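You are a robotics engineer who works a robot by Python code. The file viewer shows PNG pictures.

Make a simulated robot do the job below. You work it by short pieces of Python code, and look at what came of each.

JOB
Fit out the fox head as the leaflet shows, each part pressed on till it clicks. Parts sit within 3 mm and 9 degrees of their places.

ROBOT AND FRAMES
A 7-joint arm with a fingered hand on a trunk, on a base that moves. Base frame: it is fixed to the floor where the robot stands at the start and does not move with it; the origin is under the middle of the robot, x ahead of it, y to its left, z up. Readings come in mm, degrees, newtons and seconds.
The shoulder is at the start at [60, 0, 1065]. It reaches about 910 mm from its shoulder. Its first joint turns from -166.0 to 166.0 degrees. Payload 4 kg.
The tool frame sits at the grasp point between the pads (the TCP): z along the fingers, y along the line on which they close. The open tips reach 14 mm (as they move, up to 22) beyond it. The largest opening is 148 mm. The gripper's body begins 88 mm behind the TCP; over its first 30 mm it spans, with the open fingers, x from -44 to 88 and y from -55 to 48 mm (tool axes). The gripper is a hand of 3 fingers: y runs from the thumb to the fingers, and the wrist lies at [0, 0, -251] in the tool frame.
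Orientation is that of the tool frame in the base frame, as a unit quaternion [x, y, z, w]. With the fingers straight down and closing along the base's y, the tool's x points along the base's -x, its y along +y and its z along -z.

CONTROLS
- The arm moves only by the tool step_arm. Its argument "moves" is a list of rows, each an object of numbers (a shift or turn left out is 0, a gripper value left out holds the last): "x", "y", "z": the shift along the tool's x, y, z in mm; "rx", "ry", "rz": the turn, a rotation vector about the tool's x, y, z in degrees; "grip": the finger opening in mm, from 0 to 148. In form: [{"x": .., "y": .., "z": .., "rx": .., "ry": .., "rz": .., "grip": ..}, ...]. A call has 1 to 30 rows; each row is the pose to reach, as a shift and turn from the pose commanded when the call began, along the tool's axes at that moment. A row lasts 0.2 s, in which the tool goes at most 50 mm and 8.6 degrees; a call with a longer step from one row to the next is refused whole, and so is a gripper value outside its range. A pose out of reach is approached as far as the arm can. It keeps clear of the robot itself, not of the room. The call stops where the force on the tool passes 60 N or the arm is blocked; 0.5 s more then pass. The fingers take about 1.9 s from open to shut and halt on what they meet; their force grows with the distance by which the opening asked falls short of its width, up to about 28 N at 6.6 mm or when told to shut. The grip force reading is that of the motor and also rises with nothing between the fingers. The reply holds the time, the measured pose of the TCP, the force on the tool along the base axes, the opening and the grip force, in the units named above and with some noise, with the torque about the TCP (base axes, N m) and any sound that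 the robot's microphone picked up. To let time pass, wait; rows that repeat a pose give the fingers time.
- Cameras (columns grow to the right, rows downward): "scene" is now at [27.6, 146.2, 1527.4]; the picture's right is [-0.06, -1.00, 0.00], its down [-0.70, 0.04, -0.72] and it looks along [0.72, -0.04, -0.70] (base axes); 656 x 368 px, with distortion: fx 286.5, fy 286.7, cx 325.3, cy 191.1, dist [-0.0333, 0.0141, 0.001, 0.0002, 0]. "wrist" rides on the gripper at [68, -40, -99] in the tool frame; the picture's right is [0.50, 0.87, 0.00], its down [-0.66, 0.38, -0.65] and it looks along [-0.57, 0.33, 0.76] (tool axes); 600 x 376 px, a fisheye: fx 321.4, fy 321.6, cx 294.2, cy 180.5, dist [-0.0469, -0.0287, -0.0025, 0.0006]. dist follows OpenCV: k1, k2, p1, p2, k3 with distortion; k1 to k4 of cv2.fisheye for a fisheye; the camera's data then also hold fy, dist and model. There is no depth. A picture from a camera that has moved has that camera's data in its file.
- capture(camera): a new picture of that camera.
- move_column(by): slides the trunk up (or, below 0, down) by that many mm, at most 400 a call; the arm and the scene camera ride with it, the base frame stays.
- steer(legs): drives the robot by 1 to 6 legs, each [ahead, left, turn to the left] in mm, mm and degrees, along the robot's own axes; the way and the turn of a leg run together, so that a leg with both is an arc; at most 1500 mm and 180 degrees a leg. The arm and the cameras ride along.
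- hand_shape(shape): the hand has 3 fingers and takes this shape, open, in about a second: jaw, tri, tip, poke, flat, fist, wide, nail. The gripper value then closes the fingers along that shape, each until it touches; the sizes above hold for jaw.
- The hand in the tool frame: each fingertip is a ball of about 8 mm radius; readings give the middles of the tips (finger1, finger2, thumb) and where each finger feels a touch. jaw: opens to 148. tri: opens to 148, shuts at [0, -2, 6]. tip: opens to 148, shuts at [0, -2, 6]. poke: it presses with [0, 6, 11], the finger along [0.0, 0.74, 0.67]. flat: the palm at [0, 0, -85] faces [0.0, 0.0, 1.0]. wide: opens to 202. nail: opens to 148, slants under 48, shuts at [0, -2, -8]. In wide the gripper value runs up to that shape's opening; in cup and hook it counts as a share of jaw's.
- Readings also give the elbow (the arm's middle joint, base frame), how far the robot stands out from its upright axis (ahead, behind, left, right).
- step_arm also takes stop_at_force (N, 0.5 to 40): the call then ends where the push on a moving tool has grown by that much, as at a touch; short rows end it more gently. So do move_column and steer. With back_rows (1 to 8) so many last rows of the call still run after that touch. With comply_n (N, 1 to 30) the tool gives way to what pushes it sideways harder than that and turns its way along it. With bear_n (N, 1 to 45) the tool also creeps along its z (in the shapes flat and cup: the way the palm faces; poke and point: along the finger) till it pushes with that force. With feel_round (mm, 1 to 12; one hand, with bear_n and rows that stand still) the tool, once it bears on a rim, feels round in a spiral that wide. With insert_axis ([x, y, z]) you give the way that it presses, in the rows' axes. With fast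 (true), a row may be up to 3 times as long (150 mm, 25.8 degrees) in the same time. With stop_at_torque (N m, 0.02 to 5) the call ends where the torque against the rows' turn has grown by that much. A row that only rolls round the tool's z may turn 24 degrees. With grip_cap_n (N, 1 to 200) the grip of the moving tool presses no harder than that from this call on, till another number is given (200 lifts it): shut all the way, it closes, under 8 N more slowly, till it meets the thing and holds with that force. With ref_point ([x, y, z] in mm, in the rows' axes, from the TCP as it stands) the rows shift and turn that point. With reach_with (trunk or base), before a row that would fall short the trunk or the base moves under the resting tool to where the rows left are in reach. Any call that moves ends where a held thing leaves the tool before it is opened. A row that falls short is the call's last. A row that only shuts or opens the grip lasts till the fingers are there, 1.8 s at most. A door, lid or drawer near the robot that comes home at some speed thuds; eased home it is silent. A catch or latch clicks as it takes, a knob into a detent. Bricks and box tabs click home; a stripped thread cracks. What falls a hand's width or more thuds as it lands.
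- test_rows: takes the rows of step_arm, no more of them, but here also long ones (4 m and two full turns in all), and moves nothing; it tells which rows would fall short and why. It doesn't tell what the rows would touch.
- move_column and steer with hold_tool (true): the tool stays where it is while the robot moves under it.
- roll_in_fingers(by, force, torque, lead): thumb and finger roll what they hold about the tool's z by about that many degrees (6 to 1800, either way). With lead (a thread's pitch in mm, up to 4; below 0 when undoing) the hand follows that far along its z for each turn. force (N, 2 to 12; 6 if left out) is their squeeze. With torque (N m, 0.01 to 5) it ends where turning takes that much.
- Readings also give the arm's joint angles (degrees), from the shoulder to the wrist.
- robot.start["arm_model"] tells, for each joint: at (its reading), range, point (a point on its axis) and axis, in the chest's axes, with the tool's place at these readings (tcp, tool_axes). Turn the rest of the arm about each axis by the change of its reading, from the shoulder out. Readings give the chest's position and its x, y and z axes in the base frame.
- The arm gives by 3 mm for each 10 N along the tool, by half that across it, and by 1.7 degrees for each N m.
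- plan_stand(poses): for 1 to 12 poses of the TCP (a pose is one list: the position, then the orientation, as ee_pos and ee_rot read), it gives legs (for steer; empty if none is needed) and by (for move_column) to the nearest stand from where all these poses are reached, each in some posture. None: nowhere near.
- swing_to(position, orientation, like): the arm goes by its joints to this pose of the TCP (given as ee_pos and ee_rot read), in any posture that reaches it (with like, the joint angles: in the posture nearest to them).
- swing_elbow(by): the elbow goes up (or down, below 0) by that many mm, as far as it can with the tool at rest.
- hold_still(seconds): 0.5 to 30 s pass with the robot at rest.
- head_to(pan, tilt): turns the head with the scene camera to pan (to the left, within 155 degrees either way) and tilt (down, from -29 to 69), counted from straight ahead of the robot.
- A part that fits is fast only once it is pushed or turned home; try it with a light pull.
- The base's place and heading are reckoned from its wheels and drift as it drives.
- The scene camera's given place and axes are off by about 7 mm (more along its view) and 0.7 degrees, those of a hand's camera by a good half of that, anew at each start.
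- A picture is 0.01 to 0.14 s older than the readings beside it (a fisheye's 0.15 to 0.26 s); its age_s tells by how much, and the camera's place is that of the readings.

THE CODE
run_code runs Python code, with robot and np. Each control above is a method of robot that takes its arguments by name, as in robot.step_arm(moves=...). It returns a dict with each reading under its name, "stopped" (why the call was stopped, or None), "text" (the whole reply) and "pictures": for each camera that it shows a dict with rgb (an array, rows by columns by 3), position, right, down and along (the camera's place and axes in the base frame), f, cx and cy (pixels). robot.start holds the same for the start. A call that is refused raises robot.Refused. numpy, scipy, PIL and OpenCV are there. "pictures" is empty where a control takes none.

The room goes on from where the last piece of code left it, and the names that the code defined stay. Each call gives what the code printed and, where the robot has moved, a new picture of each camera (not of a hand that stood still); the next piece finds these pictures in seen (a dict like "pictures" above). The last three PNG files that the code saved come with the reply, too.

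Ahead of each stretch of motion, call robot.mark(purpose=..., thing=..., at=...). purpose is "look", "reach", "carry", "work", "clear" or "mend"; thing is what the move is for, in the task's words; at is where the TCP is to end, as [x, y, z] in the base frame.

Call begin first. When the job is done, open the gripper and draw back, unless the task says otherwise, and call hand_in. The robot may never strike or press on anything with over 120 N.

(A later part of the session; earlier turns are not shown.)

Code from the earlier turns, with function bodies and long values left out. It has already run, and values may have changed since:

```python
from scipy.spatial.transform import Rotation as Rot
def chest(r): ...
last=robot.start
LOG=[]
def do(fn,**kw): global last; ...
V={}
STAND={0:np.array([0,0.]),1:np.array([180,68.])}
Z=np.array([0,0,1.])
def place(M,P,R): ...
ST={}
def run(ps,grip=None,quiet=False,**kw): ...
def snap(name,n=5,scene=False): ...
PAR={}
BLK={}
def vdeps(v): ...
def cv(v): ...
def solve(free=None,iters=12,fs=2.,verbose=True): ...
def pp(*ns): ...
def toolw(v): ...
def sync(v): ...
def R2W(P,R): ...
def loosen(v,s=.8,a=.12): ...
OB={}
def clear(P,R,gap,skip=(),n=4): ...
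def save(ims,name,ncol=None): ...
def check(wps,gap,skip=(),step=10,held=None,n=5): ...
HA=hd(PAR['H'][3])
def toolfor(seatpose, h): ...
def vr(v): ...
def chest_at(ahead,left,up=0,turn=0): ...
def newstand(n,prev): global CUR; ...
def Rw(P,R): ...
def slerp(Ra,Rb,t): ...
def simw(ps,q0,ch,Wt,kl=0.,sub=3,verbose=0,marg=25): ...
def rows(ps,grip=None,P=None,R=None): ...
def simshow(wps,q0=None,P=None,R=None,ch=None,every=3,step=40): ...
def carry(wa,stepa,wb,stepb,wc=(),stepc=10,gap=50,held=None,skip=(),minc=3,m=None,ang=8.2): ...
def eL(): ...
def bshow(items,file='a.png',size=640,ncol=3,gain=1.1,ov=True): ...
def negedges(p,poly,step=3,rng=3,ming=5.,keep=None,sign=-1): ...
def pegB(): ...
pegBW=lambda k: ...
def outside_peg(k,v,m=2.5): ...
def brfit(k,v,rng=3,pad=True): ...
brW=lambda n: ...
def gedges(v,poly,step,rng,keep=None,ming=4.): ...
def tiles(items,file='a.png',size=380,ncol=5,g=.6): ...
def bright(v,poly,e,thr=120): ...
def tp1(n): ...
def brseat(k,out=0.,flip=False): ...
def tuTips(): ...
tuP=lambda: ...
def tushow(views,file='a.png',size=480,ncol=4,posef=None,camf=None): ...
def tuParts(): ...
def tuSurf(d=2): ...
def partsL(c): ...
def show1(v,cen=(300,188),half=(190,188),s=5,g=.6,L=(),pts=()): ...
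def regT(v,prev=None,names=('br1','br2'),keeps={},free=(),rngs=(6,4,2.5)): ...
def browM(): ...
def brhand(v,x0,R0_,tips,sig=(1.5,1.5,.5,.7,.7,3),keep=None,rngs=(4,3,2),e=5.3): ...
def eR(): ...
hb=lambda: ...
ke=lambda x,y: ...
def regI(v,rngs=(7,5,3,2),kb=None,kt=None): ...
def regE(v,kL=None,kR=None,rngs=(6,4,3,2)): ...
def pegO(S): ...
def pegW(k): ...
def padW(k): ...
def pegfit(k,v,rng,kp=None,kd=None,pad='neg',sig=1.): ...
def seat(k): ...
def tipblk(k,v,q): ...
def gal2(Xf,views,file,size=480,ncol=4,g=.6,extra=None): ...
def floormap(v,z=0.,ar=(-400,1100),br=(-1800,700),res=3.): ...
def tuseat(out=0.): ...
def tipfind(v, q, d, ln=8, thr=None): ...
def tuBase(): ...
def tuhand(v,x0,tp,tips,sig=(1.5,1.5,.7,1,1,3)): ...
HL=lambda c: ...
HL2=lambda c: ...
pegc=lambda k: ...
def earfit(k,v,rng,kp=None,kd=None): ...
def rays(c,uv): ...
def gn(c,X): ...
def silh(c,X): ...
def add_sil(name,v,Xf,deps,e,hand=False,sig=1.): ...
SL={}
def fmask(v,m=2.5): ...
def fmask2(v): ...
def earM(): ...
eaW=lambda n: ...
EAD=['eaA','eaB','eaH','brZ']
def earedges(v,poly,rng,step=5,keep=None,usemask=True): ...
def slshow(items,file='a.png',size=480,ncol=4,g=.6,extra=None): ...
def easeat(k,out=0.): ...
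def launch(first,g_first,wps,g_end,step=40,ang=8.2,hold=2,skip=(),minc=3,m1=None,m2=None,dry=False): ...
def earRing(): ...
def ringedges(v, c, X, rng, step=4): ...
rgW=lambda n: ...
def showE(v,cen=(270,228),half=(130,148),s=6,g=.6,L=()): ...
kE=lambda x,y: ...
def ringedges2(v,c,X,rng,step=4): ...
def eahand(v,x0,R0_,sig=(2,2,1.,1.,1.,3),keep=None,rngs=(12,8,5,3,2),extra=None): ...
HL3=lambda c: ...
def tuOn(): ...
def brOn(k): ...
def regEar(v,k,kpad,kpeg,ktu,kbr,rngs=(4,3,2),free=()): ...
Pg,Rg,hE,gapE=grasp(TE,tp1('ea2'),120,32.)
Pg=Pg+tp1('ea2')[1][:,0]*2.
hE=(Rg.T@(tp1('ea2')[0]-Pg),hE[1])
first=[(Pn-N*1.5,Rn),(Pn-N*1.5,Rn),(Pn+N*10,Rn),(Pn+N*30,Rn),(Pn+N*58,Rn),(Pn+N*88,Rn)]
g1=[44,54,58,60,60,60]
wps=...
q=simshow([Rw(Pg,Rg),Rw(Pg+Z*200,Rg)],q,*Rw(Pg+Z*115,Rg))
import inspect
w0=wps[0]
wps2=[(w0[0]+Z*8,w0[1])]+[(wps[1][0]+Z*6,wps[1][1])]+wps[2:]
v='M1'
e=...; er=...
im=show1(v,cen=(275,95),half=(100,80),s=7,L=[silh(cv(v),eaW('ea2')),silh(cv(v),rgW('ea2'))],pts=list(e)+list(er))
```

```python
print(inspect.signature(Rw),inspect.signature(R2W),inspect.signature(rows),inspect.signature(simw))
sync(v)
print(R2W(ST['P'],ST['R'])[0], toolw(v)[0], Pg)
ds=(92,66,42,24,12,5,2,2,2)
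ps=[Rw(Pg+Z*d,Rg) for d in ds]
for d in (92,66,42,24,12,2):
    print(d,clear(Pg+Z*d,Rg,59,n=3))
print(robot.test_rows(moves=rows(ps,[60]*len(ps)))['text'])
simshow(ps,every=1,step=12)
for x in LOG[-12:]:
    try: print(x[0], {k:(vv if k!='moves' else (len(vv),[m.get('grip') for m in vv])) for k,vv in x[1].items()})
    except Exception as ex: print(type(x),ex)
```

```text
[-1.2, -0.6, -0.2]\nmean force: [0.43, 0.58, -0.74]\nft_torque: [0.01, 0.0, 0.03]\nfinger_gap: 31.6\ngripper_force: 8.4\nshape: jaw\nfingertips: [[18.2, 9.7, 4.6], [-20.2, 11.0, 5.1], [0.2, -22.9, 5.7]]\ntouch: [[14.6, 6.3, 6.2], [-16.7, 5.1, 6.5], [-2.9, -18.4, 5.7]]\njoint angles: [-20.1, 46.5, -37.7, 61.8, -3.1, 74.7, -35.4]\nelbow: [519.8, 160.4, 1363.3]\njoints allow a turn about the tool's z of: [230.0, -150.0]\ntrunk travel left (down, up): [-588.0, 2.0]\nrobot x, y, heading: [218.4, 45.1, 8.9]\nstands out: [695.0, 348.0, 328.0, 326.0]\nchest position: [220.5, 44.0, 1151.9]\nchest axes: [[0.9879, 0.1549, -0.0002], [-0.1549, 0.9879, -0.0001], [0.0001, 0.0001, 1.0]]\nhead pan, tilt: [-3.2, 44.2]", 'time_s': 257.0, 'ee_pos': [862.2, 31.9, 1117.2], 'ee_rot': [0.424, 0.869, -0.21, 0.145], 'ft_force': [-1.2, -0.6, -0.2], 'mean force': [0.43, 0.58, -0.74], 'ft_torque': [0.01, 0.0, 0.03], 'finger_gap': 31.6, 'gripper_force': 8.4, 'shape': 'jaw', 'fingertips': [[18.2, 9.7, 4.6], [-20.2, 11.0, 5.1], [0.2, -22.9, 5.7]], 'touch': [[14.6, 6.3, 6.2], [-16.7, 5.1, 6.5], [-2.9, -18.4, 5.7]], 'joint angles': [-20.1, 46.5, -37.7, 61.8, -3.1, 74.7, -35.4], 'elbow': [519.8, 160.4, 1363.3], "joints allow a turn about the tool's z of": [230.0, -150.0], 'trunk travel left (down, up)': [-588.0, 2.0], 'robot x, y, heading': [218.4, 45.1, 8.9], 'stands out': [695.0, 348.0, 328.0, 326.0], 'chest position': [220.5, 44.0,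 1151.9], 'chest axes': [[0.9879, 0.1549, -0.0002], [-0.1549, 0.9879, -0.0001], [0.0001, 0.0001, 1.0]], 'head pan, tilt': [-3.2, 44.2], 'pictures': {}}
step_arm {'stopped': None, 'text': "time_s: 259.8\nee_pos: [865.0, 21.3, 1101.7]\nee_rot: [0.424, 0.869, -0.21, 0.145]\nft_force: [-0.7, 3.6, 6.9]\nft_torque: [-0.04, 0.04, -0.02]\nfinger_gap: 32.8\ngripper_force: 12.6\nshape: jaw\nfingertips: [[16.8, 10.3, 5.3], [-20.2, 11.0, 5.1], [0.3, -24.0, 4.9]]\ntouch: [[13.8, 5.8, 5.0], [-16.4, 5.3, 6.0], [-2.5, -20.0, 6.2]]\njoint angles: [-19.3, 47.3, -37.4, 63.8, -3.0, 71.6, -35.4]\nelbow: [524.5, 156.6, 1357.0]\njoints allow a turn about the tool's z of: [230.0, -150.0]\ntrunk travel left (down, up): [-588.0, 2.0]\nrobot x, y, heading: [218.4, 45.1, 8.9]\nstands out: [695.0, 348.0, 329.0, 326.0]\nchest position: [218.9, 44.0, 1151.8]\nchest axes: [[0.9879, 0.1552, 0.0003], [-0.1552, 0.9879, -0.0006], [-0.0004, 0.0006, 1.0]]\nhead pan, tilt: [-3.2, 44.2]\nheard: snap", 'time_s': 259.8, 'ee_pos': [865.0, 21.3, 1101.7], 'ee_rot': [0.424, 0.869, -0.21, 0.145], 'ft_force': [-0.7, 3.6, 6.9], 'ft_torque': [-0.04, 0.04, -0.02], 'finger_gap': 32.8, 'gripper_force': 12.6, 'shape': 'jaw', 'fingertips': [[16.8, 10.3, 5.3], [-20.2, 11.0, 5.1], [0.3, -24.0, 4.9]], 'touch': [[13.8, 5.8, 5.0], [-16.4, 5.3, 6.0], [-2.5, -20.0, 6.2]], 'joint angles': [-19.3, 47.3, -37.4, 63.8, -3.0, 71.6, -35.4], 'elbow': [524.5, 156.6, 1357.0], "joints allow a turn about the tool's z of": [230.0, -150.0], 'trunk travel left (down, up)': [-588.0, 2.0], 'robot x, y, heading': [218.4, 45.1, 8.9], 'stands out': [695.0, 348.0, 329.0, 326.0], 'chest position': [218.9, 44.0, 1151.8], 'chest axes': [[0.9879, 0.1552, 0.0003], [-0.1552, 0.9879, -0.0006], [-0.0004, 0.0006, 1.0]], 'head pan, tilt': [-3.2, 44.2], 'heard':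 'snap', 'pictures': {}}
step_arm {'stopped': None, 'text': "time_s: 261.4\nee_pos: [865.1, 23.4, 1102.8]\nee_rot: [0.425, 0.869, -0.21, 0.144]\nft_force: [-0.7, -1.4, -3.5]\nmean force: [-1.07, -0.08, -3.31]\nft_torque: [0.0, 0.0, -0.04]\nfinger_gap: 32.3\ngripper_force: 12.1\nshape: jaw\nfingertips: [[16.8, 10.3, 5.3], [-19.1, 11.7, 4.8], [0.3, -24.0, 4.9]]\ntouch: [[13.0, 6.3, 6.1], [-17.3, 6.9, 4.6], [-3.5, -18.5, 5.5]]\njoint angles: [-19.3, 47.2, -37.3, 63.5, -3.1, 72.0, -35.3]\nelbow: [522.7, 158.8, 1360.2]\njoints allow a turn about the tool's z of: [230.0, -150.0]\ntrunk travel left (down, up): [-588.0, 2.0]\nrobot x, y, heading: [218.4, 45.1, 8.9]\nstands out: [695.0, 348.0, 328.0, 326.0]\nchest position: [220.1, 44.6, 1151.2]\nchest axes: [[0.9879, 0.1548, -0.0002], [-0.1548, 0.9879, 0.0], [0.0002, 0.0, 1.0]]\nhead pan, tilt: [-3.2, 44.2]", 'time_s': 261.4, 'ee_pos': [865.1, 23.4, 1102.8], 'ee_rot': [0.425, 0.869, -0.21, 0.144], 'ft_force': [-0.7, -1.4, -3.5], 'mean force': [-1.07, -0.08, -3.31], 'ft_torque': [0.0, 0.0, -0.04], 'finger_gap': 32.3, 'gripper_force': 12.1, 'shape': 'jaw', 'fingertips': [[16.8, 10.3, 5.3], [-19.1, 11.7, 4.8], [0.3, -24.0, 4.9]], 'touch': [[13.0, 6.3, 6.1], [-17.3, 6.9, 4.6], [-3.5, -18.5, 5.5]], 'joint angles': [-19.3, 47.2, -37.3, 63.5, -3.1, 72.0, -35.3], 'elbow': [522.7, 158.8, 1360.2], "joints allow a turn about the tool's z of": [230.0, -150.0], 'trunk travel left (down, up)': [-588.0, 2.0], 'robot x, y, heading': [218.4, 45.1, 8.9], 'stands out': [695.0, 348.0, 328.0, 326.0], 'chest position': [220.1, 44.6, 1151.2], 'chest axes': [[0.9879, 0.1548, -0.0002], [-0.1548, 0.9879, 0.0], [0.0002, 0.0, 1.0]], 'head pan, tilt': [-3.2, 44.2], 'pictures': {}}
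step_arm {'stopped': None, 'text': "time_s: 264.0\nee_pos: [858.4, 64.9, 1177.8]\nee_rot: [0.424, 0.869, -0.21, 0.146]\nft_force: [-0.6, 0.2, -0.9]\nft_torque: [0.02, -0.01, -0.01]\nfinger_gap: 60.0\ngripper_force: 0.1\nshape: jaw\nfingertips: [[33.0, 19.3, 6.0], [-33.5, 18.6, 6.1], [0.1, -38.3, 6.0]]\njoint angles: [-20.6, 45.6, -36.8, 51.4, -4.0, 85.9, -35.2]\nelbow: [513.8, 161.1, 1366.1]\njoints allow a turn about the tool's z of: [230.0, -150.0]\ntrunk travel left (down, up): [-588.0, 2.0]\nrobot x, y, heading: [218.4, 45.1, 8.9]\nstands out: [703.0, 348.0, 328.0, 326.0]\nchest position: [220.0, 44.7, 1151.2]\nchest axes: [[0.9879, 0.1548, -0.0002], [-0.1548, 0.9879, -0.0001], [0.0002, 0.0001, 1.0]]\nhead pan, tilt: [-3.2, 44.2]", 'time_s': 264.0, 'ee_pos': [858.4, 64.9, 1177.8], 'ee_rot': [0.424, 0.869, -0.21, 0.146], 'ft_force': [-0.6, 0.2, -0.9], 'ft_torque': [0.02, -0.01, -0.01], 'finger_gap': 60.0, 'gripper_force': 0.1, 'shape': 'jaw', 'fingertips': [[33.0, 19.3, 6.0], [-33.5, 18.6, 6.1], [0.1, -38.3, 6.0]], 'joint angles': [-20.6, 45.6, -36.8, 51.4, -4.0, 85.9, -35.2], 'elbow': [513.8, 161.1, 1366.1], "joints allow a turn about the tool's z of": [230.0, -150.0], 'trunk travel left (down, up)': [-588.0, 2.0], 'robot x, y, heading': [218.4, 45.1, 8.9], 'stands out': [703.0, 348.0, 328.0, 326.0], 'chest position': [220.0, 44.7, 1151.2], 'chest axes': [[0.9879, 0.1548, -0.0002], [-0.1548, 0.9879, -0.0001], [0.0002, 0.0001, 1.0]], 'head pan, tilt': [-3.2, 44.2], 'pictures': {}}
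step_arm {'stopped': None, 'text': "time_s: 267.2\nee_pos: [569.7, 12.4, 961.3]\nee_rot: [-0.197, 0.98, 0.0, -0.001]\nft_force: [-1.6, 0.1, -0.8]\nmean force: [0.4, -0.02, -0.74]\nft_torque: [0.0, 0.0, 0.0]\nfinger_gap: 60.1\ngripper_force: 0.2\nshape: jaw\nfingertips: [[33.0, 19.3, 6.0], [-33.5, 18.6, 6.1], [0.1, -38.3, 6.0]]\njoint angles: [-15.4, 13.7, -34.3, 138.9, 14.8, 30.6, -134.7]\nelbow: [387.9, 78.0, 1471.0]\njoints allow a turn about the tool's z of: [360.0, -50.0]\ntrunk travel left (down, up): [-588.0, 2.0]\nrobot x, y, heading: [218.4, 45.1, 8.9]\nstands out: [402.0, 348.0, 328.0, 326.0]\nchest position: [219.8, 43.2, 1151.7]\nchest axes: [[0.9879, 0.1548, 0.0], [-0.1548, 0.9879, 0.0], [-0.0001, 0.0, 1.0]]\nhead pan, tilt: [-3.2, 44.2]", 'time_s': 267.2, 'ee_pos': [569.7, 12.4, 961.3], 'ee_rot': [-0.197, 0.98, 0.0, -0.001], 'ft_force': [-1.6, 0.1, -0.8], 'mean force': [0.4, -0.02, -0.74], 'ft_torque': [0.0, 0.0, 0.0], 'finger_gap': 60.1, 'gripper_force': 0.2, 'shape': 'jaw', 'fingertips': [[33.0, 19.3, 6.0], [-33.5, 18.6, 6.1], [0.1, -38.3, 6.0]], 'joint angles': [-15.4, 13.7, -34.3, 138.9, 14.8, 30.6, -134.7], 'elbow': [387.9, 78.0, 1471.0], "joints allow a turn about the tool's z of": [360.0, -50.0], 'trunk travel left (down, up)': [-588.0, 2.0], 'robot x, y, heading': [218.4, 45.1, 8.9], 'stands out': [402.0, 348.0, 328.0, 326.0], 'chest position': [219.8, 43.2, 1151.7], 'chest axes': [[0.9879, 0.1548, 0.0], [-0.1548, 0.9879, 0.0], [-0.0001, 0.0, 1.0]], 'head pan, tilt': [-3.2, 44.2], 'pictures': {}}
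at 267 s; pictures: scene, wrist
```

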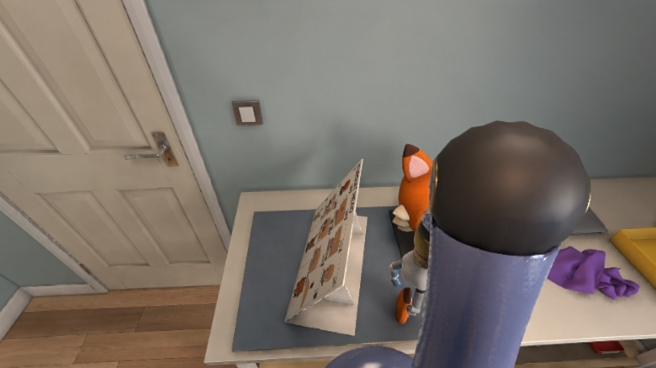

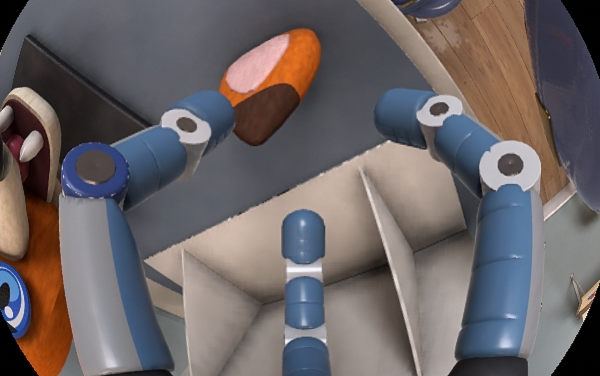

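```python
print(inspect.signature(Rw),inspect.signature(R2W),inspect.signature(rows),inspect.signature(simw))
print(R2W(ST['P'],ST['R'])[0], toolw(v)[0], Pg)
for d in (92,66,42,24,12,2):
    print(d,clear(Pg+Z*d,Rg,59,n=3))
print(robot.test_rows(moves=rows(ps,[60]*len(ps)))['text'])
simshow(ps,every=1,step=12)
print(rows(ps,[60]*len(ps)))
```

```text
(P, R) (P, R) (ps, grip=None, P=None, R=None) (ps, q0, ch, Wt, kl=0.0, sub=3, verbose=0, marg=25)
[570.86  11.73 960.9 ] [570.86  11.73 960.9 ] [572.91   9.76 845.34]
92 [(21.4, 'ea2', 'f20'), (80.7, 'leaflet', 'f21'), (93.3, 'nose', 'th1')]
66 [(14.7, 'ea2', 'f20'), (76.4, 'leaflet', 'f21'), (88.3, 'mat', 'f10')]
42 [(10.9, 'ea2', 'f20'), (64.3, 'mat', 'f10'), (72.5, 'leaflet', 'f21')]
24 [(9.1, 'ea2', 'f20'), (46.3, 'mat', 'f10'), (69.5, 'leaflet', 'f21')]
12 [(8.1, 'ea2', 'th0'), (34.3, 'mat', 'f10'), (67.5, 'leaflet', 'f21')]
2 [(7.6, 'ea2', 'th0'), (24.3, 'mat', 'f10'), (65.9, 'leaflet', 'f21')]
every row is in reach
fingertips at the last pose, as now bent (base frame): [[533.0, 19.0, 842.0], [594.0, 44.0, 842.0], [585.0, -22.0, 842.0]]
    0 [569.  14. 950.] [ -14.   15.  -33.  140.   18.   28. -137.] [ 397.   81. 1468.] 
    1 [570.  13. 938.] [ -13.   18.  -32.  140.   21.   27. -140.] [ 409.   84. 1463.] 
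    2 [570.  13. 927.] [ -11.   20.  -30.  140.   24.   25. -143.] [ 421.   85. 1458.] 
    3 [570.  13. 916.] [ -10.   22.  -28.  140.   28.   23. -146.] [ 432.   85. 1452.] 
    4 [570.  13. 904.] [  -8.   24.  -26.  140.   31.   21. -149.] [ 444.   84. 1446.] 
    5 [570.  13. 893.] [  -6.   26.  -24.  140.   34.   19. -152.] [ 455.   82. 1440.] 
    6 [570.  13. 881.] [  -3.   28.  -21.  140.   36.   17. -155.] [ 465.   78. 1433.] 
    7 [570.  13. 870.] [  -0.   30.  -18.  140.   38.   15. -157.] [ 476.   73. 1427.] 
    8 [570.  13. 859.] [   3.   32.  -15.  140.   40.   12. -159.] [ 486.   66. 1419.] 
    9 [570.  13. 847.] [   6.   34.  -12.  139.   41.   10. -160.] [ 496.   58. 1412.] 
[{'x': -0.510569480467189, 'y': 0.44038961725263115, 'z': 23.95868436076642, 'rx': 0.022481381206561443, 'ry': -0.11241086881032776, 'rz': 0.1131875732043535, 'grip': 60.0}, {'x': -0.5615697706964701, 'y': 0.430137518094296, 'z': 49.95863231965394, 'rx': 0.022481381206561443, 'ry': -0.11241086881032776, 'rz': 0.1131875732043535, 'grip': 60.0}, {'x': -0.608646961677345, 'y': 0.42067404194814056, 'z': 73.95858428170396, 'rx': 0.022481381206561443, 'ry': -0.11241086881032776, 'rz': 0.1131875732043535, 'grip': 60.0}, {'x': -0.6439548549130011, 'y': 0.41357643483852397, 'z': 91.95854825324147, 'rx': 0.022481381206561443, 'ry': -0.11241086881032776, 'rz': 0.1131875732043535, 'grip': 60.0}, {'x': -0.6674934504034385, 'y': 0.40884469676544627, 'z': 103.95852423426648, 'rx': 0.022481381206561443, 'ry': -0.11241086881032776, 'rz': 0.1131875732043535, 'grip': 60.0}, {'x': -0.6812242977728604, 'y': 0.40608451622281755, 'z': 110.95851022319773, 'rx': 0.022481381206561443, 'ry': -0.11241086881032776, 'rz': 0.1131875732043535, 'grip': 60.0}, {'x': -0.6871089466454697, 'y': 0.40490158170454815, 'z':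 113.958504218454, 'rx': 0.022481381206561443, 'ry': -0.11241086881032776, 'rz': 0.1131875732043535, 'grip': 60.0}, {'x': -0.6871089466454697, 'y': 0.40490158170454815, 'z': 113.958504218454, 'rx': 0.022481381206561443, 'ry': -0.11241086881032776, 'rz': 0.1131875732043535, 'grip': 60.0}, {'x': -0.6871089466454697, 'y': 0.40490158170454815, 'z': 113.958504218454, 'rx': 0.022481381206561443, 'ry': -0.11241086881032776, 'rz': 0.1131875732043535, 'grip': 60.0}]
at 267 s; pictures: scene, wrist
```

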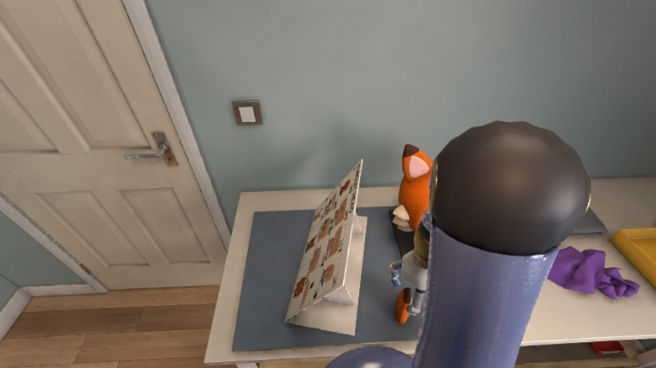

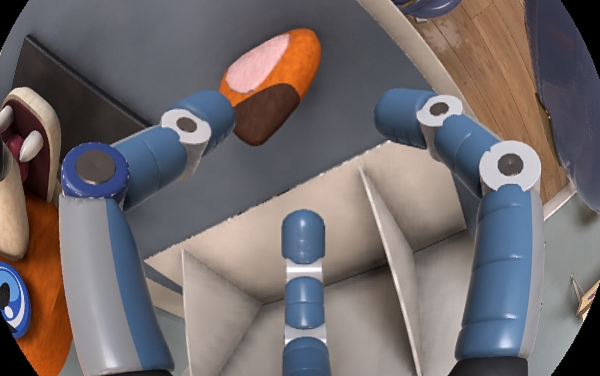

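```python
import dis
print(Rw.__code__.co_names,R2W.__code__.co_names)
print(R2W(*Rw(Pg,Rg))[0],Pg, Rw(Pg,Rg)[0], ST['P'])
for f in (Rw,R2W,sync):
    print('---',f.__name__)
    print(' '.join(f"{i.opname.replace('LOAD_','').replace('BINARY_','')}:{i.argrepr}" if i.argrepr else i.opname for i in dis.get_instructions(f) if i.opname not in ('RESUME','PRECALL','PUSH_NULL','CACHE')))
print(PAR['d3'],STAND[3])
```

```text
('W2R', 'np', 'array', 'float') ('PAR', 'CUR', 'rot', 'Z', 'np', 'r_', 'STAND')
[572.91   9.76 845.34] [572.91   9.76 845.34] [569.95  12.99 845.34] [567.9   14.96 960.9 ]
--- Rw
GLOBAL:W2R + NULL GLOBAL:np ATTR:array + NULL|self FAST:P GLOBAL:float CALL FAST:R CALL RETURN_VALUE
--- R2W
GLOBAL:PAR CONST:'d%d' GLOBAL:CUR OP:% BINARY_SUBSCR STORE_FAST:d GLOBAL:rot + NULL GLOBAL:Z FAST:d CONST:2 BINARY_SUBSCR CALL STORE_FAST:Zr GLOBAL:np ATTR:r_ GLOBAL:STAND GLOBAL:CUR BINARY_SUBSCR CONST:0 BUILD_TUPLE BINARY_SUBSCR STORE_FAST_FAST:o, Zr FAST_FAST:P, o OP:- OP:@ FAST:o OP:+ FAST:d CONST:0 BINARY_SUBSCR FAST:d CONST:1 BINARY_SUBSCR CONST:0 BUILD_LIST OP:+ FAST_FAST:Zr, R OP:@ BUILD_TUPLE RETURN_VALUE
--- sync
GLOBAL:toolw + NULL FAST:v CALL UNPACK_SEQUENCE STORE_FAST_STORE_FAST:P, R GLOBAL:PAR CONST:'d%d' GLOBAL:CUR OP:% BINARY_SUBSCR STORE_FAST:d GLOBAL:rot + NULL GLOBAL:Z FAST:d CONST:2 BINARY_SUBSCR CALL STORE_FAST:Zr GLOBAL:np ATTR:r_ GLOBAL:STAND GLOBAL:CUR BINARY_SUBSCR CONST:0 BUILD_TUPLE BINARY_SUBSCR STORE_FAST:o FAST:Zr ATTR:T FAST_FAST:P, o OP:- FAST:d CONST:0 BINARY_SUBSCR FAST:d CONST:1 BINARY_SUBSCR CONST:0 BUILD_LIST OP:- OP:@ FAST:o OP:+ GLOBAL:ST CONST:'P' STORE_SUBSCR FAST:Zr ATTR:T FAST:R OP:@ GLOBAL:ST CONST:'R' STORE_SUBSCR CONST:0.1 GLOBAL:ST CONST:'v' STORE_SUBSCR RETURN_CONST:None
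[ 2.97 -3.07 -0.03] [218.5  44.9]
at 267 s; pictures: none, as the robot has not moved
```

```python
def dd(f,n=900):
    s=' '.join(f"{i.argrepr}" if i.argrepr else i.opname for i in dis.get_instructions(f) if i.opname not in ('RESUME','PRECALL','PUSH_NULL','CACHE','CALL','BINARY_SUBSCR'))
    print('---',f.__name__,s.replace(' + NULL|self','').replace(' + NULL','')[:n])
dd(rows,700); dd(run,2200); print(ST)
```

```text
--- rows pv P to L1 pose UNPACK_SEQUENCE P, R BUILD_LIST out np zeros 3 pv enumerate ps GET_ITER EXTENDED_ARG to L7 UNPACK_SEQUENCE i UNPACK_SEQUENCE p, r R T p, P - @ d np degrees Rot from_matrix R T r @ as_rotvec v np linalg norm v n n 1e-06 bool(>) to L3 min v, v 360 v * n / - BUILD_TUPLE pv BUILD_TUPLE <code object <lambda> at 0x7f2cd28b69a0, file "code127", line 6> MAKE_FUNCTION closure ('key',) CALL_KW v v pv dict float d 0 float d 1 float d 2 float v 0 float v 1 float v 2 ('x', 'y', 'z', 'rx', 'ry', 'rz') CALL_KW m grip to L6 float np ndim grip TO_BOOL to L4 grip, i to L5 grip m 'grip' STORE_SUBSCR out append m POP_TOP EXTENDED_ARG to L2 END_FOR POP_TOP out RETURN_VALUE
--- run kw ST 'P' ST 'R' R, P len ps 30 bool(<=) to L1 LOAD_ASSERTION_ERROR len ps RAISE_VARARGS do ('step_arm',) 'moves' rows ps, grip P, R BUILD_MAP kw DICT_MERGE CALL_FUNCTION_EX r meas UNPACK_SEQUENCE Pm, Rm ps -1 UNPACK_SEQUENCE Pt, Rt fmean r F Pm, Pt - e Rot from_matrix Rm, Rt T @ as_rotvec er r 'stopped' COPY TO_BOOL to L2 POP_TOP any kw BUILD_TUPLE <code object <genexpr> at 0x7f2cd28c6030, file "code31", line 18> MAKE_FUNCTION closure ('bear_n', 'comply_n', 'reach_with') GET_ITER special special TO_BOOL to L3 np linalg norm e 4 bool(>) to L6 np linalg norm F 2 bool(<) to L6 Rm T F @ Ft np linalg norm F 1.5 bool(>) to L4 Rm, Ft BUILD_LIST (0.15, 0.15, 0.3) LIST_EXTEND * @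 to L5 0 give ST update Pm give - Rm 0.3 ('P', 'R', 'v') CALL_KW POP_TOP to L8 np linalg norm F 2 bool(>) to L7 ST update np array Pt float Rt ('P', 'R') CALL_KW POP_TOP to L8 np linalg norm Pt, P - d ST 'v' 0.04 + 0.006 d * 2 ** + v v v 0.2 + / K ST update Pt K e * + Rot from_rotvec er max K 0.5 * as_matrix Rt @ v 1 K - * ('P', 'R', 'v') CALL_KW POP_TOP np linalg norm F 2 bool(<) to L9 ST 'P' copy ST 'R' BUILD_TUPLE to L10 Pm, Rm BUILD_TUPLE ST 'act' STORE_SUBSCR quiet TO_BOOL to L11 show r POP_TOP print 'err' e np degrees er 'tips' r 'fingertips' POP_TOP r RETURN_VALUE
{'P': array([567.9 ,  14.96, 960.9 ]), 'R': array([[-0.92, -0.39,  0.  ],
       [-0.39,  0.92, -0.  ],
       [-0.  , -0.  , -1.  ]]), 'v': 0.1, 'act': (array([569.46,  13.93, 961.37]), array([[-0.92, -0.39,  0.  ],
       [-0.39,  0.92, -0.  ],
       [-0.  , -0.  , -1.  ]]))}
at 267 s; pictures: none, as the robot has not moved
```

```python
ds=(96,74,52,33,19,10,4,2,2,2)
ps=[Rw(Pg+Z*d,Rg) for d in ds]
robot.mark(purpose='reach',thing='right ear',at=[float(x) for x in ps[-1][0]])
r=run(ps,grip=[60,60,60,60,60,59,58,58,58,58])
v='M2'; snap(v); loosen(v)
for rng in (8,5,3,2):
    e=earedges(v,silh(cv(v),eaW('ea2')),rng,6)
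    add_sil('ea2',v,lambda:eaW('ea2'),['ea2']+EAD,e)
    er=ringedges(v,cv(v),rgW('ea2'),rng)
    add_sil('ea2r',v,lambda:rgW('ea2'),['ea2']+EAD,er)
    solve(free=['v'+v,'ea2'],verbose=False)
pp('ea2','v'+v); vr(v)
print(toolw(v)[0]-Pg, np.degrees(Rot.from_matrix(toolw(v)[1]@Rg.T).as_rotvec()))
im=show1(v,cen=(270,228),half=(130,148),s=4,L=[silh(cv(v),eaW('ea2')),silh(cv(v),rgW('ea2'))],pts=list(e)+list(er))
save([im],'a.png')
```

```text
{'stopped': None, 'ee_pos': [573.2, 13.2, 848.8], 'ee_rot': [-0.196, 0.981, 0.0, -0.001], 'ft_force': [0.1, -0.2, 0.3], 'ft_torque': [-0.02, -0.02, 0.0], 'finger_gap': 57.7, 'gripper_force': 0.0, 'joint angles': [8.4, 33.6, -8.9, 138.5, 29.8, 9.5, -149.0], 'elbow': [493.8, 48.1, 1415.6]}
['mean force: [0.05, 0.37, 0.13]', "joints allow a turn about the tool's z of: [360.0, -120.0]"]
err [ 2.63 -0.48  0.99] [-0.12  0.01 -0.01] tips [[31.8, 18.7, 6.3], [-32.1, 18.6, 6.9], [-0.4, -37.2, 6.6]]
ea2 [595.22   6.84 172.45] +- [0.07 0.05 0.15]
vM2 [ 1.1   0.72  0.32  0.1  -0.02 -0.14] +- [0.21 0.2  0.15 0.09 0.09 0.09]
{'sl_ea2_M2': 0.7, 'sl_ea2r_M2': 0.2}
[1.5  0.76 2.83] [-0.24 -0.02  0.08]
at 269 s; pictures: scene, wrist, a.png
```

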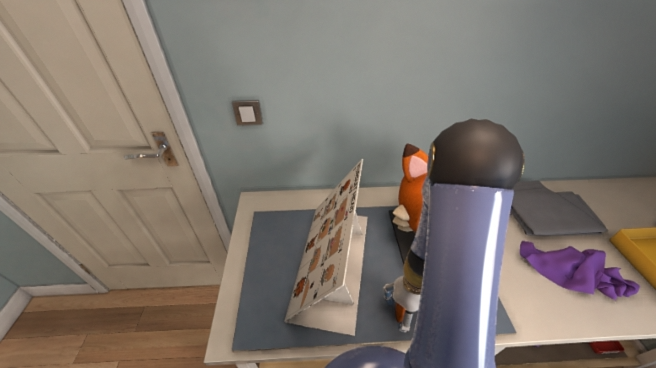

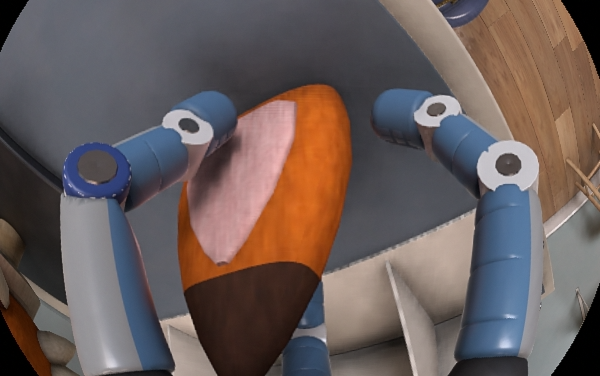

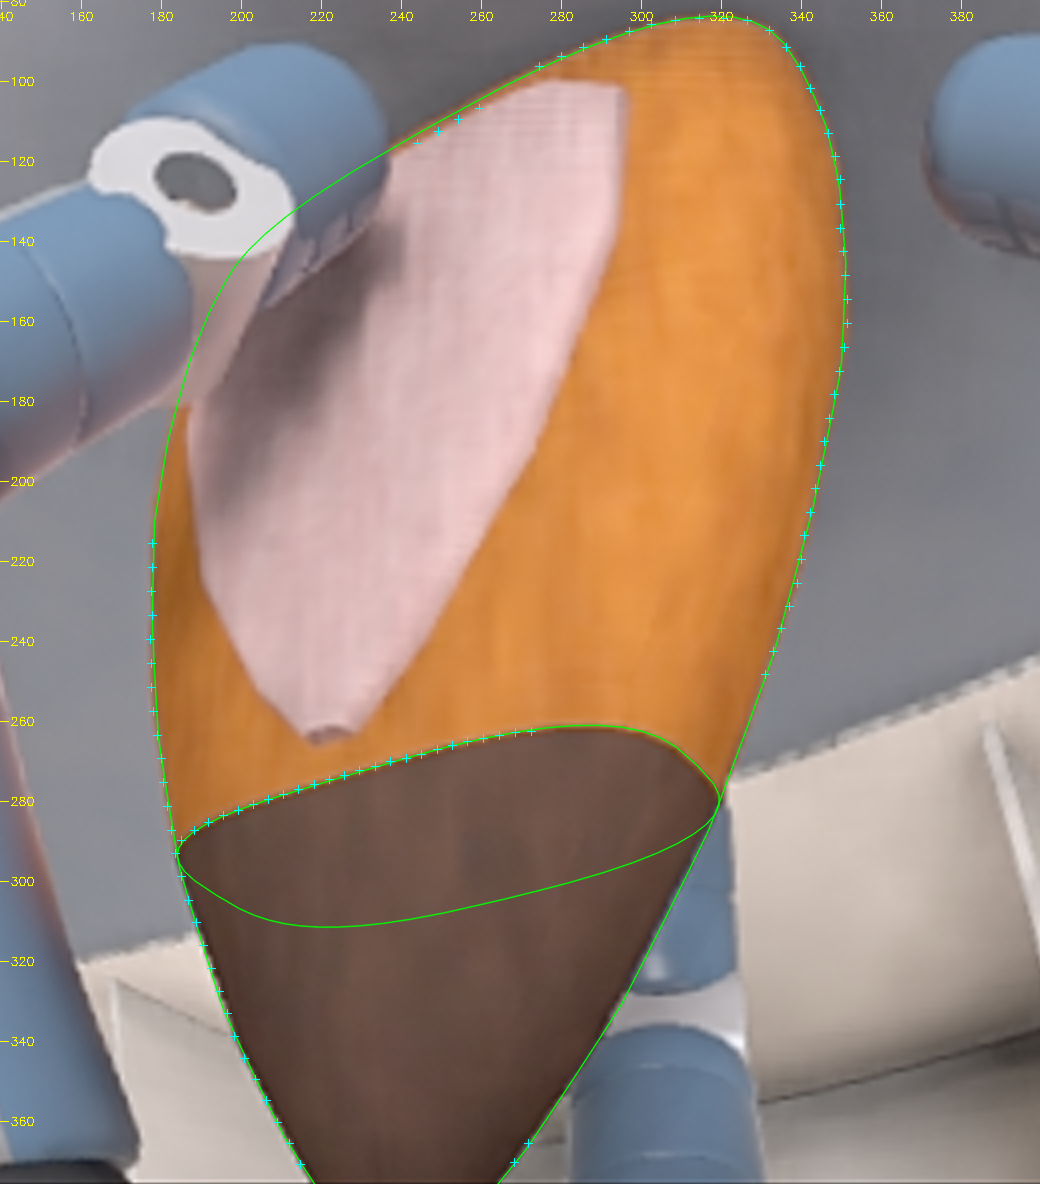

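```python
sync(v)
ps=[Rw(Pg+Z*d,Rg) for d in (1.2,.4,0,0,0)]
robot.mark(purpose='reach',thing='right ear',at=[float(x) for x in ps[-1][0]])
r=run(ps,grip=[53,48,43,0,0],grip_cap_n=12)
print(r.get('touch'))
v='M3'; snap(v)
dd(eahand,1800)
print(PAR.get('hK3'),[k for k in PAR if k.startswith('h')])
```

```text
{'stopped': None, 'ee_pos': [572.1, 10.5, 845.5], 'ee_rot': [-0.197, 0.98, 0.0, -0.001], 'ft_force': [-0.1, -0.6, 0.1], 'ft_torque': [0.01, 0.01, 0.0], 'finger_gap': 31.8, 'gripper_force': 11.8, 'joint angles': [9.5, 33.9, -8.0, 138.8, 29.9, 8.6, -149.5], 'elbow': [495.5, 44.7, 1413.5]}
['mean force: [-0.13, -0.21, 0.5]', 'touch: [[14.3, 7.8, 5.5], [-16.9, 7.2, 5.5], [-2.9, -17.7, 6.1]]', "joints allow a turn about the tool's z of: [360.0, -120.0]"]
err [ 0.56 -2.24 -0.22] [-0.11  0.04  0.06] tips [[19.4, 11.1, 5.2], [-20.2, 12.6, 4.8], [-1.2, -22.6, 5.1]]
[[14.3, 7.8, 5.5], [-16.9, 7.2, 5.5], [-2.9, -17.7, 6.1]]
--- eahand R0_ hf n 'h' v + n par n x0, sig POP_TOP R0_ n BUILD_TUPLE <code object <lambda> at 0x7f2cd23083f0, file "code239", line 9> MAKE_FUNCTION closure hf hf BUILD_TUPLE <code object <lambda> at 0x7f2cd2400c30, file "code239", line 9> MAKE_FUNCTION closure X hf BUILD_TUPLE <code object <lambda> at 0x7f2cd2400d30, file "code239", line 9> MAKE_FUNCTION closure XR keep COPY TO_BOOL to L1 POP_TOP <code object <lambda> at 0x7f2cd2862d90, file "code239", line 10> MAKE_FUNCTION keep rngs GET_ITER to L3 rng earedges v silh tcam X rng 5 keep False ('usemask',) CALL_KW e add_sil 'held' v, X n BUILD_LIST e True 1.0 ('hand', 'sig') CALL_KW POP_TOP add_sil 'heldr' v, XR n BUILD_LIST ringedges2 v tcam XR rng True 0.8 ('hand', 'sig') CALL_KW POP_TOP solve n BUILD_LIST False ('verbose',) CALL_KW POP_TOP to L2 END_FOR POP_TOP pp n POP_TOP print ('sl_held_', 'sl_heldr_')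 GET_ITER k SWAP BUILD_MAP SWAP GET_ITER to L6 k, k v + BLK CONTAINS_OP to L5 to L4 k len BLK k, v + 1 round float np sqrt np mean BLK k, v + 1 2 ** 1 BUILD_TUPLE MAP_ADD to L4 END_FOR POP_TOP SWAP k POP_TOP hf h np array V v 'p' 'r' 'fingertips' h 0 - h 1 @ tp print 'tips' np round TE query tp 0 1 np round tp 1 tolist POP_TOP hf RETURN_VALUE SWAP POP_TOP SWAP k RERAISE
[-20.89 -12.    38.99  -0.2    0.47  -0.63] ['hA1', 'hB4', 'hC5', 'hD5', 'hD6', 'hD7', 'hD8', 'hD9', 'hD10', 'hE4', 'hE5', 'hE6', 'hF3', 'hF4', 'hF5', 'hF6', 'hF7', 'hG3', 'hG4', 'hH3', 'hH4', 'hB', 'hI3', 'hI4', 'hI6', 'hI7', 'hI8', 'hI9', 'hI10', 'hJ3', 'hJ4', 'hJ6', 'hJ7', 'hK3', 'hK4', 'hK5', 'hK6', 'hK7']
at 271 s; pictures: scene, wrist
```

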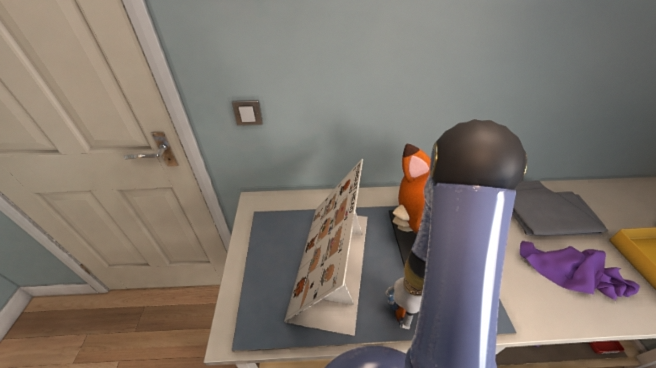

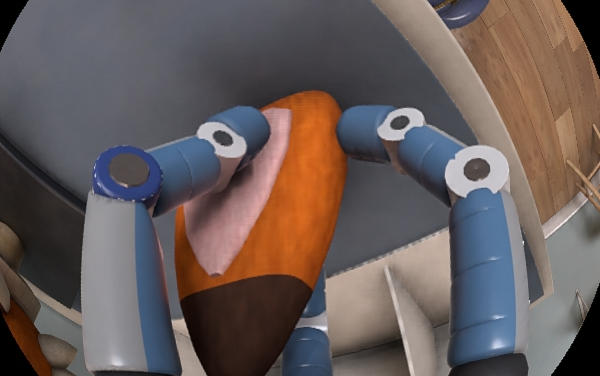

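```python
hf=eahand('M3',np.r_[-20.5,-12,38.5,0,0,0],hE[1])
h=hf(); print(h[0],h[1])
for k in ('hK3','hK4','hK5','hK6','hK7'): print(k,PAR[k])
Pi,Ri=toolfor(easeat('earR'),h); sp=easeat('earR'); N=sp[1][:,2]
print(sp[0],sp[1],Pi,Ri)
for d in (0,10,18.5,48,60):
    print(d,clear(Pi+N*d,Ri,32,skip=('ea2',),n=4), clear(Pi+N*d,Ri,60,skip=('ea2',),n=3))
dd(carry,1500); dd(simshow,900); dd(chest_at,500); dd(newstand,700); dd(check,1200)
```

```text
hM3 [-20.54 -11.52  38.55  -0.33   0.3   -0.33] +- [0.15 0.14 0.13 0.11 0.13 0.27]
{'sl_held_': (89, 0.3), 'sl_heldr_': (37, 0.3)}
tips [6.9 5.4 3.6] [[46.1, 0.0, 33.0], [12.5, -20.9, 33.6], [11.6, 19.1, 33.4]]
[-20.54 -11.52  38.55] [[ 0.87  0.49 -0.01]
 [ 0.49 -0.87 -0.01]
 [-0.01  0.   -1.  ]]
hK3 [-20.89 -12.    38.99  -0.2    0.47  -0.63]
hK4 [-21.88 -12.74  38.91   0.12  -0.34  -0.85]
hK5 [-22.03 -12.85  39.04  -0.01  -0.24  -0.99]
hK6 [-22.28 -13.16  38.33   0.08  -0.26  -0.45]
hK7 [-22.28 -13.12  38.94  -0.03  -0.43  -0.61]
[ 893.49 -156.62 1080.33] [[-0.14 -0.99  0.08]
 [ 0.86 -0.16 -0.49]
 [ 0.5   0.    0.87]] [ 893.19 -155.14 1125.48] [[-0.61  0.79 -0.08]
 [ 0.67  0.56  0.49]
 [ 0.43  0.24 -0.87]]
0 [(16.0, 'peg_earR', 'f20'), (24.0, 'pad_earR', 'f20'), (24.2, 'skull', 'th0'), (37.7, 'tuftOn', 'f10')] [(24.1, 'skull', 'th0'), (25.2, 'peg_earR', 'f20'), (28.2, 'pad_earR', 'f20')]
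10 [(24.2, 'peg_earR', 'f20'), (33.8, 'pad_earR', 'f10'), (34.2, 'skull', 'th0'), (45.0, 'tuftOn', 'f10')] [(31.7, 'peg_earR', 'f20'), (34.1, 'skull', 'th0'), (37.2, 'pad_earR', 'f20')]
18.5 [(31.8, 'peg_earR', 'f20'), (42.2, 'pad_earR', 'f10'), (42.7, 'skull', 'th0'), (51.8, 'tuftOn', 'f10')] [(38.1, 'peg_earR', 'f20'), (42.6, 'skull', 'th0'), (45.1, 'pad_earR', 'f20')]
48 [(59.8, 'peg_earR', 'f20'), (71.5, 'pad_earR', 'f10'), (72.0, 'skull', 'th0'), (74.0, 'tuftOn', 'f10')] [(63.8, 'peg_earR', 'f20'), (71.6, 'tuftOn', 'f10'), (72.0, 'skull', 'th0')]
60 [(71.5, 'peg_earR', 'f20'), (83.5, 'pad_earR', 'f10'), (83.9, 'tuftOn', 'f10'), (84.0, 'skull', 'th0')] [(74.9, 'peg_earR', 'f20'), (81.8, 'tuftOn', 'f10'), (84.0, 'skull', 'th0')]
--- carry wa TO_BOOL to L3 path wa GET_ITER x SWAP BUILD_LIST SWAP GET_ITER to L2 x Rw x CALL_FUNCTION_EX LIST_APPEND to L1 END_FOR POP_TOP SWAP x ST 'P' ST 'R' stepa 8 False to L4 BUILD_LIST ps ps path wb GET_ITER x SWAP BUILD_LIST SWAP GET_ITER to L6 x Rw x CALL_FUNCTION_EX LIST_APPEND to L5 END_FOR POP_TOP SWAP x BUILD_LIST ps TO_BOOL to L7 ps -1 to L8 ST 'P' ST 'R' BUILD_TUPLE LIST_EXTEND stepb LIST_APPEND ang LIST_APPEND INTRINSIC_LIST_TO_TUPLE CALL_FUNCTION_EX += ps wc TO_BOOL to L11 ps path wc GET_ITER x SWAP BUILD_LIST SWAP GET_ITER to L10 x Rw x CALL_FUNCTION_EX LIST_APPEND to L9 END_FOR POP_TOP SWAP x BUILD_LIST ps -1 LIST_EXTEND stepc LIST_APPEND 4 LIST_APPEND False LIST_APPEND INTRINSIC_LIST_TO_TUPLE CALL_FUNCTION_EX += ps ps, ps -1 BUILD_LIST 2 * += ps check list wa list wb + list wc + GET_ITER x SWAP BUILD_LIST SWAP GET_ITER to L13 x Rw x CALL_FUNCTION_EX LIST_APPEND to L12 END_FOR POP_TOP SWAP x gap, skip held 6 ('skip', 'held', 'n') CALL_KW c simw ps last 'joint angles' chest last WT 1 o print len ps 'end' np round o -1 0 np round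 o -1 1 POP_TOP np unique np round np linspace 0 len ps 1 - min 30 len ps astype int ix robot test_rows rows ix GET_ITER i SWAP BUILD_LIST SWAP GET_ITER to L15 i ps i LIST_APPEND to L14 END_FOR POP_TOP SWAP i None ST 'P' ST 'R' ('moves',) CALL_KW 'text' t print t split '\n' 0 POP_TOP t startswith 'every' TO_BOOL to L16 c, minc bool(>) to L17 LOAD_ASSERTION_ERROR RAISE_VARARGS robot mark () BUILD_MAP m DICT_MERGE CALL_FUNCTION_EX POP_TOP len ps 
--- simshow path wps, P to L1 ST 'P' to L2 P R to L3 ST 'R' to L4 R step 8 ps simw ps, q0 to L5 last 'joint angles' to L6 q0 ch COPY TO_BOOL to L7 POP_TOP chest last WT 1 o list range len o 1 - -1 every UNARY_NEGATIVE None None -1 BUILD_SLICE GET_ITER to L11 i o, i 0 q print '   ' i np round ps, i 0 np round q np round o, i 1 q LIM None None BUILD_SLICE 0 BUILD_TUPLE < q LIM None None BUILD_SLICE 1 BUILD_TUPLE > | any TO_BOOL to L9 '!!' to L10 '' POP_TOP to L8 END_FOR POP_TOP o -1 0 RETURN_VALUE
--- chest_at chest last UNPACK_SEQUENCE c, C c, C ahead, left up BUILD_LIST @ + rot Z turn C @ BUILD_TUPLE RETURN_VALUE
--- newstand np array last 'robot x, y, heading' None 2 BINARY_SLICE float STAND n STORE_SUBSCR par 'd%d' n % PAR 'd%d' prev % copy BUILD_LIST (4, 4, 0.5) LIST_EXTEND POP_TOP n CUR reset_state POP_TOP ST 'P' copy ST 'R' BUILD_TUPLE ST 'act' STORE_SUBSCR None
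--- check path wps ST 'P' ST 'R' step 3 ps BUILD_MAP best enumerate ps GET_ITER to L10 UNPACK_SEQUENCE i UNPACK_SEQUENCE p, r R2W p, r UNPACK_SEQUENCE p, r clear p, r gap, skip 6 GET_ITER to L4 UNPACK_SEQUENCE d, k l k, best CONTAINS_OP to L3 d, best k 0 bool(<) to L3 to L2 d, l i BUILD_TUPLE best, k STORE_SUBSCR to L2 END_FOR POP_TOP held to L5 to L1 place held, p r X OB items GET_ITER to L9 UNPACK_SEQUENCE k, t k, skip CONTAINS_OP to L7 to L6 round float t query X 0 min 1 d 'H' k + best CONTAINS_OP to L8 d, best 'H' k + 0 bool(<) to L8 to L6 d 'held' i BUILD_TUPLE best 'H' k + STORE_SUBSCR to L6 END_FOR POP_TOP to L1 END_FOR POP_TOP sorted best items GET_ITER k v SWAP BUILD_LIST SWAP GET_ITER to L12 UNPACK_SEQUENCE k v v 0 k v 1 v 2 BUILD_TUPLE LIST_APPEND to L11 END_FOR POP_TOP SWAP v k o print len ps o None n BINARY_SLICE POP_TOP o 0 0 RETURN_VALUE SWAP POP_TOP SWAP v k RERAISE
at 271 s; pictures: none, as the robot has not moved
```

```python
OB.pop('ea2',None)
Pc,Rc_=R2W(ST['P'],ST['R'])
up=[(Pc+Z*40,Rc_),(Pc+Z*140+HA*5,Rc_),(Pc+Z*290+HA*40,Rc_)]
heldX=place(earM(),h)[::3] if callable(earM) else None
print(heldX.shape)
check([Rw(*x) for x in up],32,held=heldX,n=6)
q=simshow([Rw(*x) for x in up],every=3)
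for sh in (260,300,340):
    ch=chest_at(0,-sh)
    d=ch[0]-chest(last)[0]
    P1=Rw(*up[-1])[0]+d; R1=Rw(*up[-1])[1]
    print('sh',sh,P1, min(min(x[0] for x in clear(up[-1][0]+d*t,up[-1][1],32)) for t in np.linspace(0,1,21)),
      min(min(float(OB[k].query(place(heldX,(up[-1][0]+d*t,up[-1][1])))[0].min()) for k in OB) for t in np.linspace(0,1,21)))
    w=[Rw(Pi+N*70-HA*70,slerp(Rc_,Ri,.85)),Rw(Pi+N*62-HA*20,Ri),Rw(Pi+N*48,Ri),Rw(Pi-N*4,Ri),Rw(Pi+N*100,Ri)]
    simshow(w,q0=q,P=P1,R=R1,ch=ch,every=2)
```

```text
Traceback (most recent call last):
  File "code260", line 4, in <module>
    heldX=place(earM(),h)[::3] if callable(earM) else None
          ~~~~~^^^^^^^^^^
TypeError: place() missing 1 required positional argument: 'R'
at 271 s; pictures: none, as the robot has not moved
```

```python
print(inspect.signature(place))
heldX=place(earM(),*h)[::3]
print(heldX.shape)
check([Rw(*x) for x in up],32,held=heldX,n=6)
q=simshow([Rw(*x) for x in up],every=3)
for sh in (260,300,340):
    ch=chest_at(0,-sh)
    d=ch[0]-chest(last)[0]
    P1=Rw(*up[-1])[0]+d; R1=Rw(*up[-1])[1]
    print('sh',sh,P1, min(min(x[0] for x in clear(up[-1][0]+d*t,up[-1][1],32)) for t in np.linspace(0,1,21)),
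      min(min(float(OB[k].query(place(heldX,up[-1][0]+d*t,up[-1][1]))[0].min()) for k in OB) for t in np.linspace(0,1,21)))
    w=[Rw(Pi+N*70-HA*70,slerp(Rc_,Ri,.85)),Rw(Pi+N*62-HA*20,Ri),Rw(Pi+N*48,Ri),Rw(Pi-N*4,Ri),Rw(Pi+N*100,Ri)]
    simshow(w,q0=q,P=P1,R=R1,ch=ch,every=2)
```

```text
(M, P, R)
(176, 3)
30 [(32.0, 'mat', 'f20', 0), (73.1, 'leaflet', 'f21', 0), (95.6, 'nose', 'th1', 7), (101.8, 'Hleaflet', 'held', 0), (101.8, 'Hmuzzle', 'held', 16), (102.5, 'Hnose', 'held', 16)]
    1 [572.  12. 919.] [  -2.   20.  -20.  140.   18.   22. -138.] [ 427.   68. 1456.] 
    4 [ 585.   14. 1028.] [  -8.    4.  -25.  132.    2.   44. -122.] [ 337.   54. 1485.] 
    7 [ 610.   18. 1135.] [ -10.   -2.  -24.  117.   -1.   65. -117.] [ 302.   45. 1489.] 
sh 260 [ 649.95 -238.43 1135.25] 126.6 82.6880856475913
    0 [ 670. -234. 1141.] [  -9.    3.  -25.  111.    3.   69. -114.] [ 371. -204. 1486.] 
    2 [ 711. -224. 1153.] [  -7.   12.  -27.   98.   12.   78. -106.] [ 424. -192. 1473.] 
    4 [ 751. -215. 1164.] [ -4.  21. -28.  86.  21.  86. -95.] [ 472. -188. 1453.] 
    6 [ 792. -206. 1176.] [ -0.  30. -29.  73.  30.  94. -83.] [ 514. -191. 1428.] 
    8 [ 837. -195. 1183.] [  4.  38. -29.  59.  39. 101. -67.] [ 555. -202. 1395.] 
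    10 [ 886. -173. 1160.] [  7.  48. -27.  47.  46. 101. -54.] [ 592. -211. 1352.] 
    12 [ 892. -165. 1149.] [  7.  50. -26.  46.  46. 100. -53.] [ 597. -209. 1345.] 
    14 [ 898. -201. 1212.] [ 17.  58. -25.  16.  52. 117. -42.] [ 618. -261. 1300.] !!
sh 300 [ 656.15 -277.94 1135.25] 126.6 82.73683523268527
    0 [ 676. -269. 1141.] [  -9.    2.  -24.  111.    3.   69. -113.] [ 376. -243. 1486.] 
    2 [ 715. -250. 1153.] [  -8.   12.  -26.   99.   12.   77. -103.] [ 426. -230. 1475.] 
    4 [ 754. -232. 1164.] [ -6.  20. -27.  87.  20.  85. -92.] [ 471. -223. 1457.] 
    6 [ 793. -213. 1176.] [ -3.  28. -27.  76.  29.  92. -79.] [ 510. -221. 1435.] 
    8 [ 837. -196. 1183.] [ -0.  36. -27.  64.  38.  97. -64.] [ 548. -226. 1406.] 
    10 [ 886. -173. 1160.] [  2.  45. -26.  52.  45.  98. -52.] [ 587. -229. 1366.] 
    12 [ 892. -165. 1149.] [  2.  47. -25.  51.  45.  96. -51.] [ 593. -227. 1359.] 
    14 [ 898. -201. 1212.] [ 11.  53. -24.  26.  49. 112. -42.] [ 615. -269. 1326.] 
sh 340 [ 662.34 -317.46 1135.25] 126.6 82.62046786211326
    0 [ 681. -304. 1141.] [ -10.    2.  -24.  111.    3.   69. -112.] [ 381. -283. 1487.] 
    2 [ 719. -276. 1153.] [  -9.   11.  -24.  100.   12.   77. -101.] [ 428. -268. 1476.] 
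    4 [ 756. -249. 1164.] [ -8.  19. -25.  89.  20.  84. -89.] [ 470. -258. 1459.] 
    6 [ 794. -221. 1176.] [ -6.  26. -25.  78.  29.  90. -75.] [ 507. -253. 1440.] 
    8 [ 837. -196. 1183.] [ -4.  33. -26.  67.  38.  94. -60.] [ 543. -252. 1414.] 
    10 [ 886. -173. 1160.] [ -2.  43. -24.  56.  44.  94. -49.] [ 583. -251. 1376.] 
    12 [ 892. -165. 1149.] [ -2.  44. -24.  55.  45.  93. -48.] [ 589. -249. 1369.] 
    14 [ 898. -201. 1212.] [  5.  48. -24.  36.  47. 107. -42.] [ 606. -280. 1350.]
at 271 s; pictures: none, as the robot has not moved
```

```python
r=carry([(Pc+Z*24,Rc_)],12,[(Pc+Z*140+HA*5,Rc_),(Pc+Z*290+HA*40,Rc_)],42,gap=32,held=heldX,minc=3,m=dict(purpose='carry',thing='right ear',at=[float(x) for x in Rw(*up[-1])[0]]))
print(last['finger_gap'],last.get('touch'),last.get('heard'))
assert last['stopped'] is None and 28<last['finger_gap']<35 and last.get('touch') and all(t is not None for t in last['touch'])
tgt=np.array(last['ee_pos'])+chest_at(0,-340)[0]-chest(last)[0]
robot.mark(purpose='carry',thing='right ear',at=[float(x) for x in tgt])
r=do('steer',legs=[[0,-340,0]])
print(r['text'])
newstand(4,3)
```

```text
30 [(32.0, 'mat', 'f20', 0), (73.1, 'leaflet', 'f21', 0), (95.3, 'nose', 'th1', 7), (101.8, 'Hleaflet', 'held', 0), (101.8, 'Hmuzzle', 'held', 16), (102.5, 'Hnose', 'held', 16)]
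11 end [  -9.   -2.  -24.  117.   -1.   65. -117.] [ 302.   45. 1489.]
every row is in reach
{'stopped': None, 'ee_pos': [609.5, 14.9, 1135.1], 'ee_rot': [-0.194, 0.981, 0.0, 0.0], 'ft_force': [0.0, -0.2, -0.7], 'ft_torque': [0.0, 0.0, 0.02], 'finger_gap': 31.7, 'gripper_force': 11.6, 'joint angles': [-12.4, -2.2, -27.4, 117.0, -1.0, 65.0, -118.0], 'elbow': [304.9, 44.8, 1488.8]}
['mean force: [-0.2, -0.06, 0.47]', 'touch: [[12.6, 7.0, 5.9], [-16.6, 7.1, 5.9], [-2.6, -18.1, 5.7]]', "joints allow a turn about the tool's z of: [290.0, -50.0]"]
err [-1.18 -3.93 -0.15] [ 0.24  0.09 -0.23] tips [[16.7, 10.7, 5.0], [-20.2, 12.6, 4.8], [-1.2, -22.6, 5.1]]
[[12.6, 7.0, 5.9], [-16.6, 7.1, 5.9], [-2.6, -18.1, 5.7]]
elbow [ 303.48   43.92 1489.08] [(204, 'leaflet', 'upper'), (265, 'earOnL', 'fore')]
31.7 [[12.6, 7.0, 5.9], [-16.6, 7.1, 5.9], [-2.6, -18.1, 5.7]] None
time_s: 276.4
ee_pos: [662.6, -318.1, 1136.1]
ee_rot: [-0.193, 0.981, 0.002, -0.001]
ft_force: [0.1, 0.5, -0.2]
ft_torque: [-0.03, 0.02, 0.02]
finger_gap: 31.8
gripper_force: 12.0
shape: jaw
fingertips: [[16.1, 9.9, 4.6], [-20.2, 11.4, 5.1], [-1.2, -22.6, 5.1]]
touch: [[12.5, 7.2, 6.4], [-16.9, 7.5, 5.4], [-2.8, -18.2, 6.0]]
joint angles: [-12.4, -2.1, -27.4, 117.0, -0.9, 65.0, -118.0]
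elbow: [355.4, -288.3, 1488.6]
trunk travel left (down, up): [-588.0, 2.0]
robot x, y, heading: [270.1, -289.0, 8.7]
stands out: [435.0, 348.0, 329.0, 310.0]
chest position: [271.8, -287.8, 1152.4]
chest axes: [[0.9885, 0.1513, 0.0], [-0.1513, 0.9885, -0.0003], [0.0, 0.0003, 1.0]]
head pan, tilt: [-3.2, 44.2]
at 276 s; pictures: scene, wrist
```

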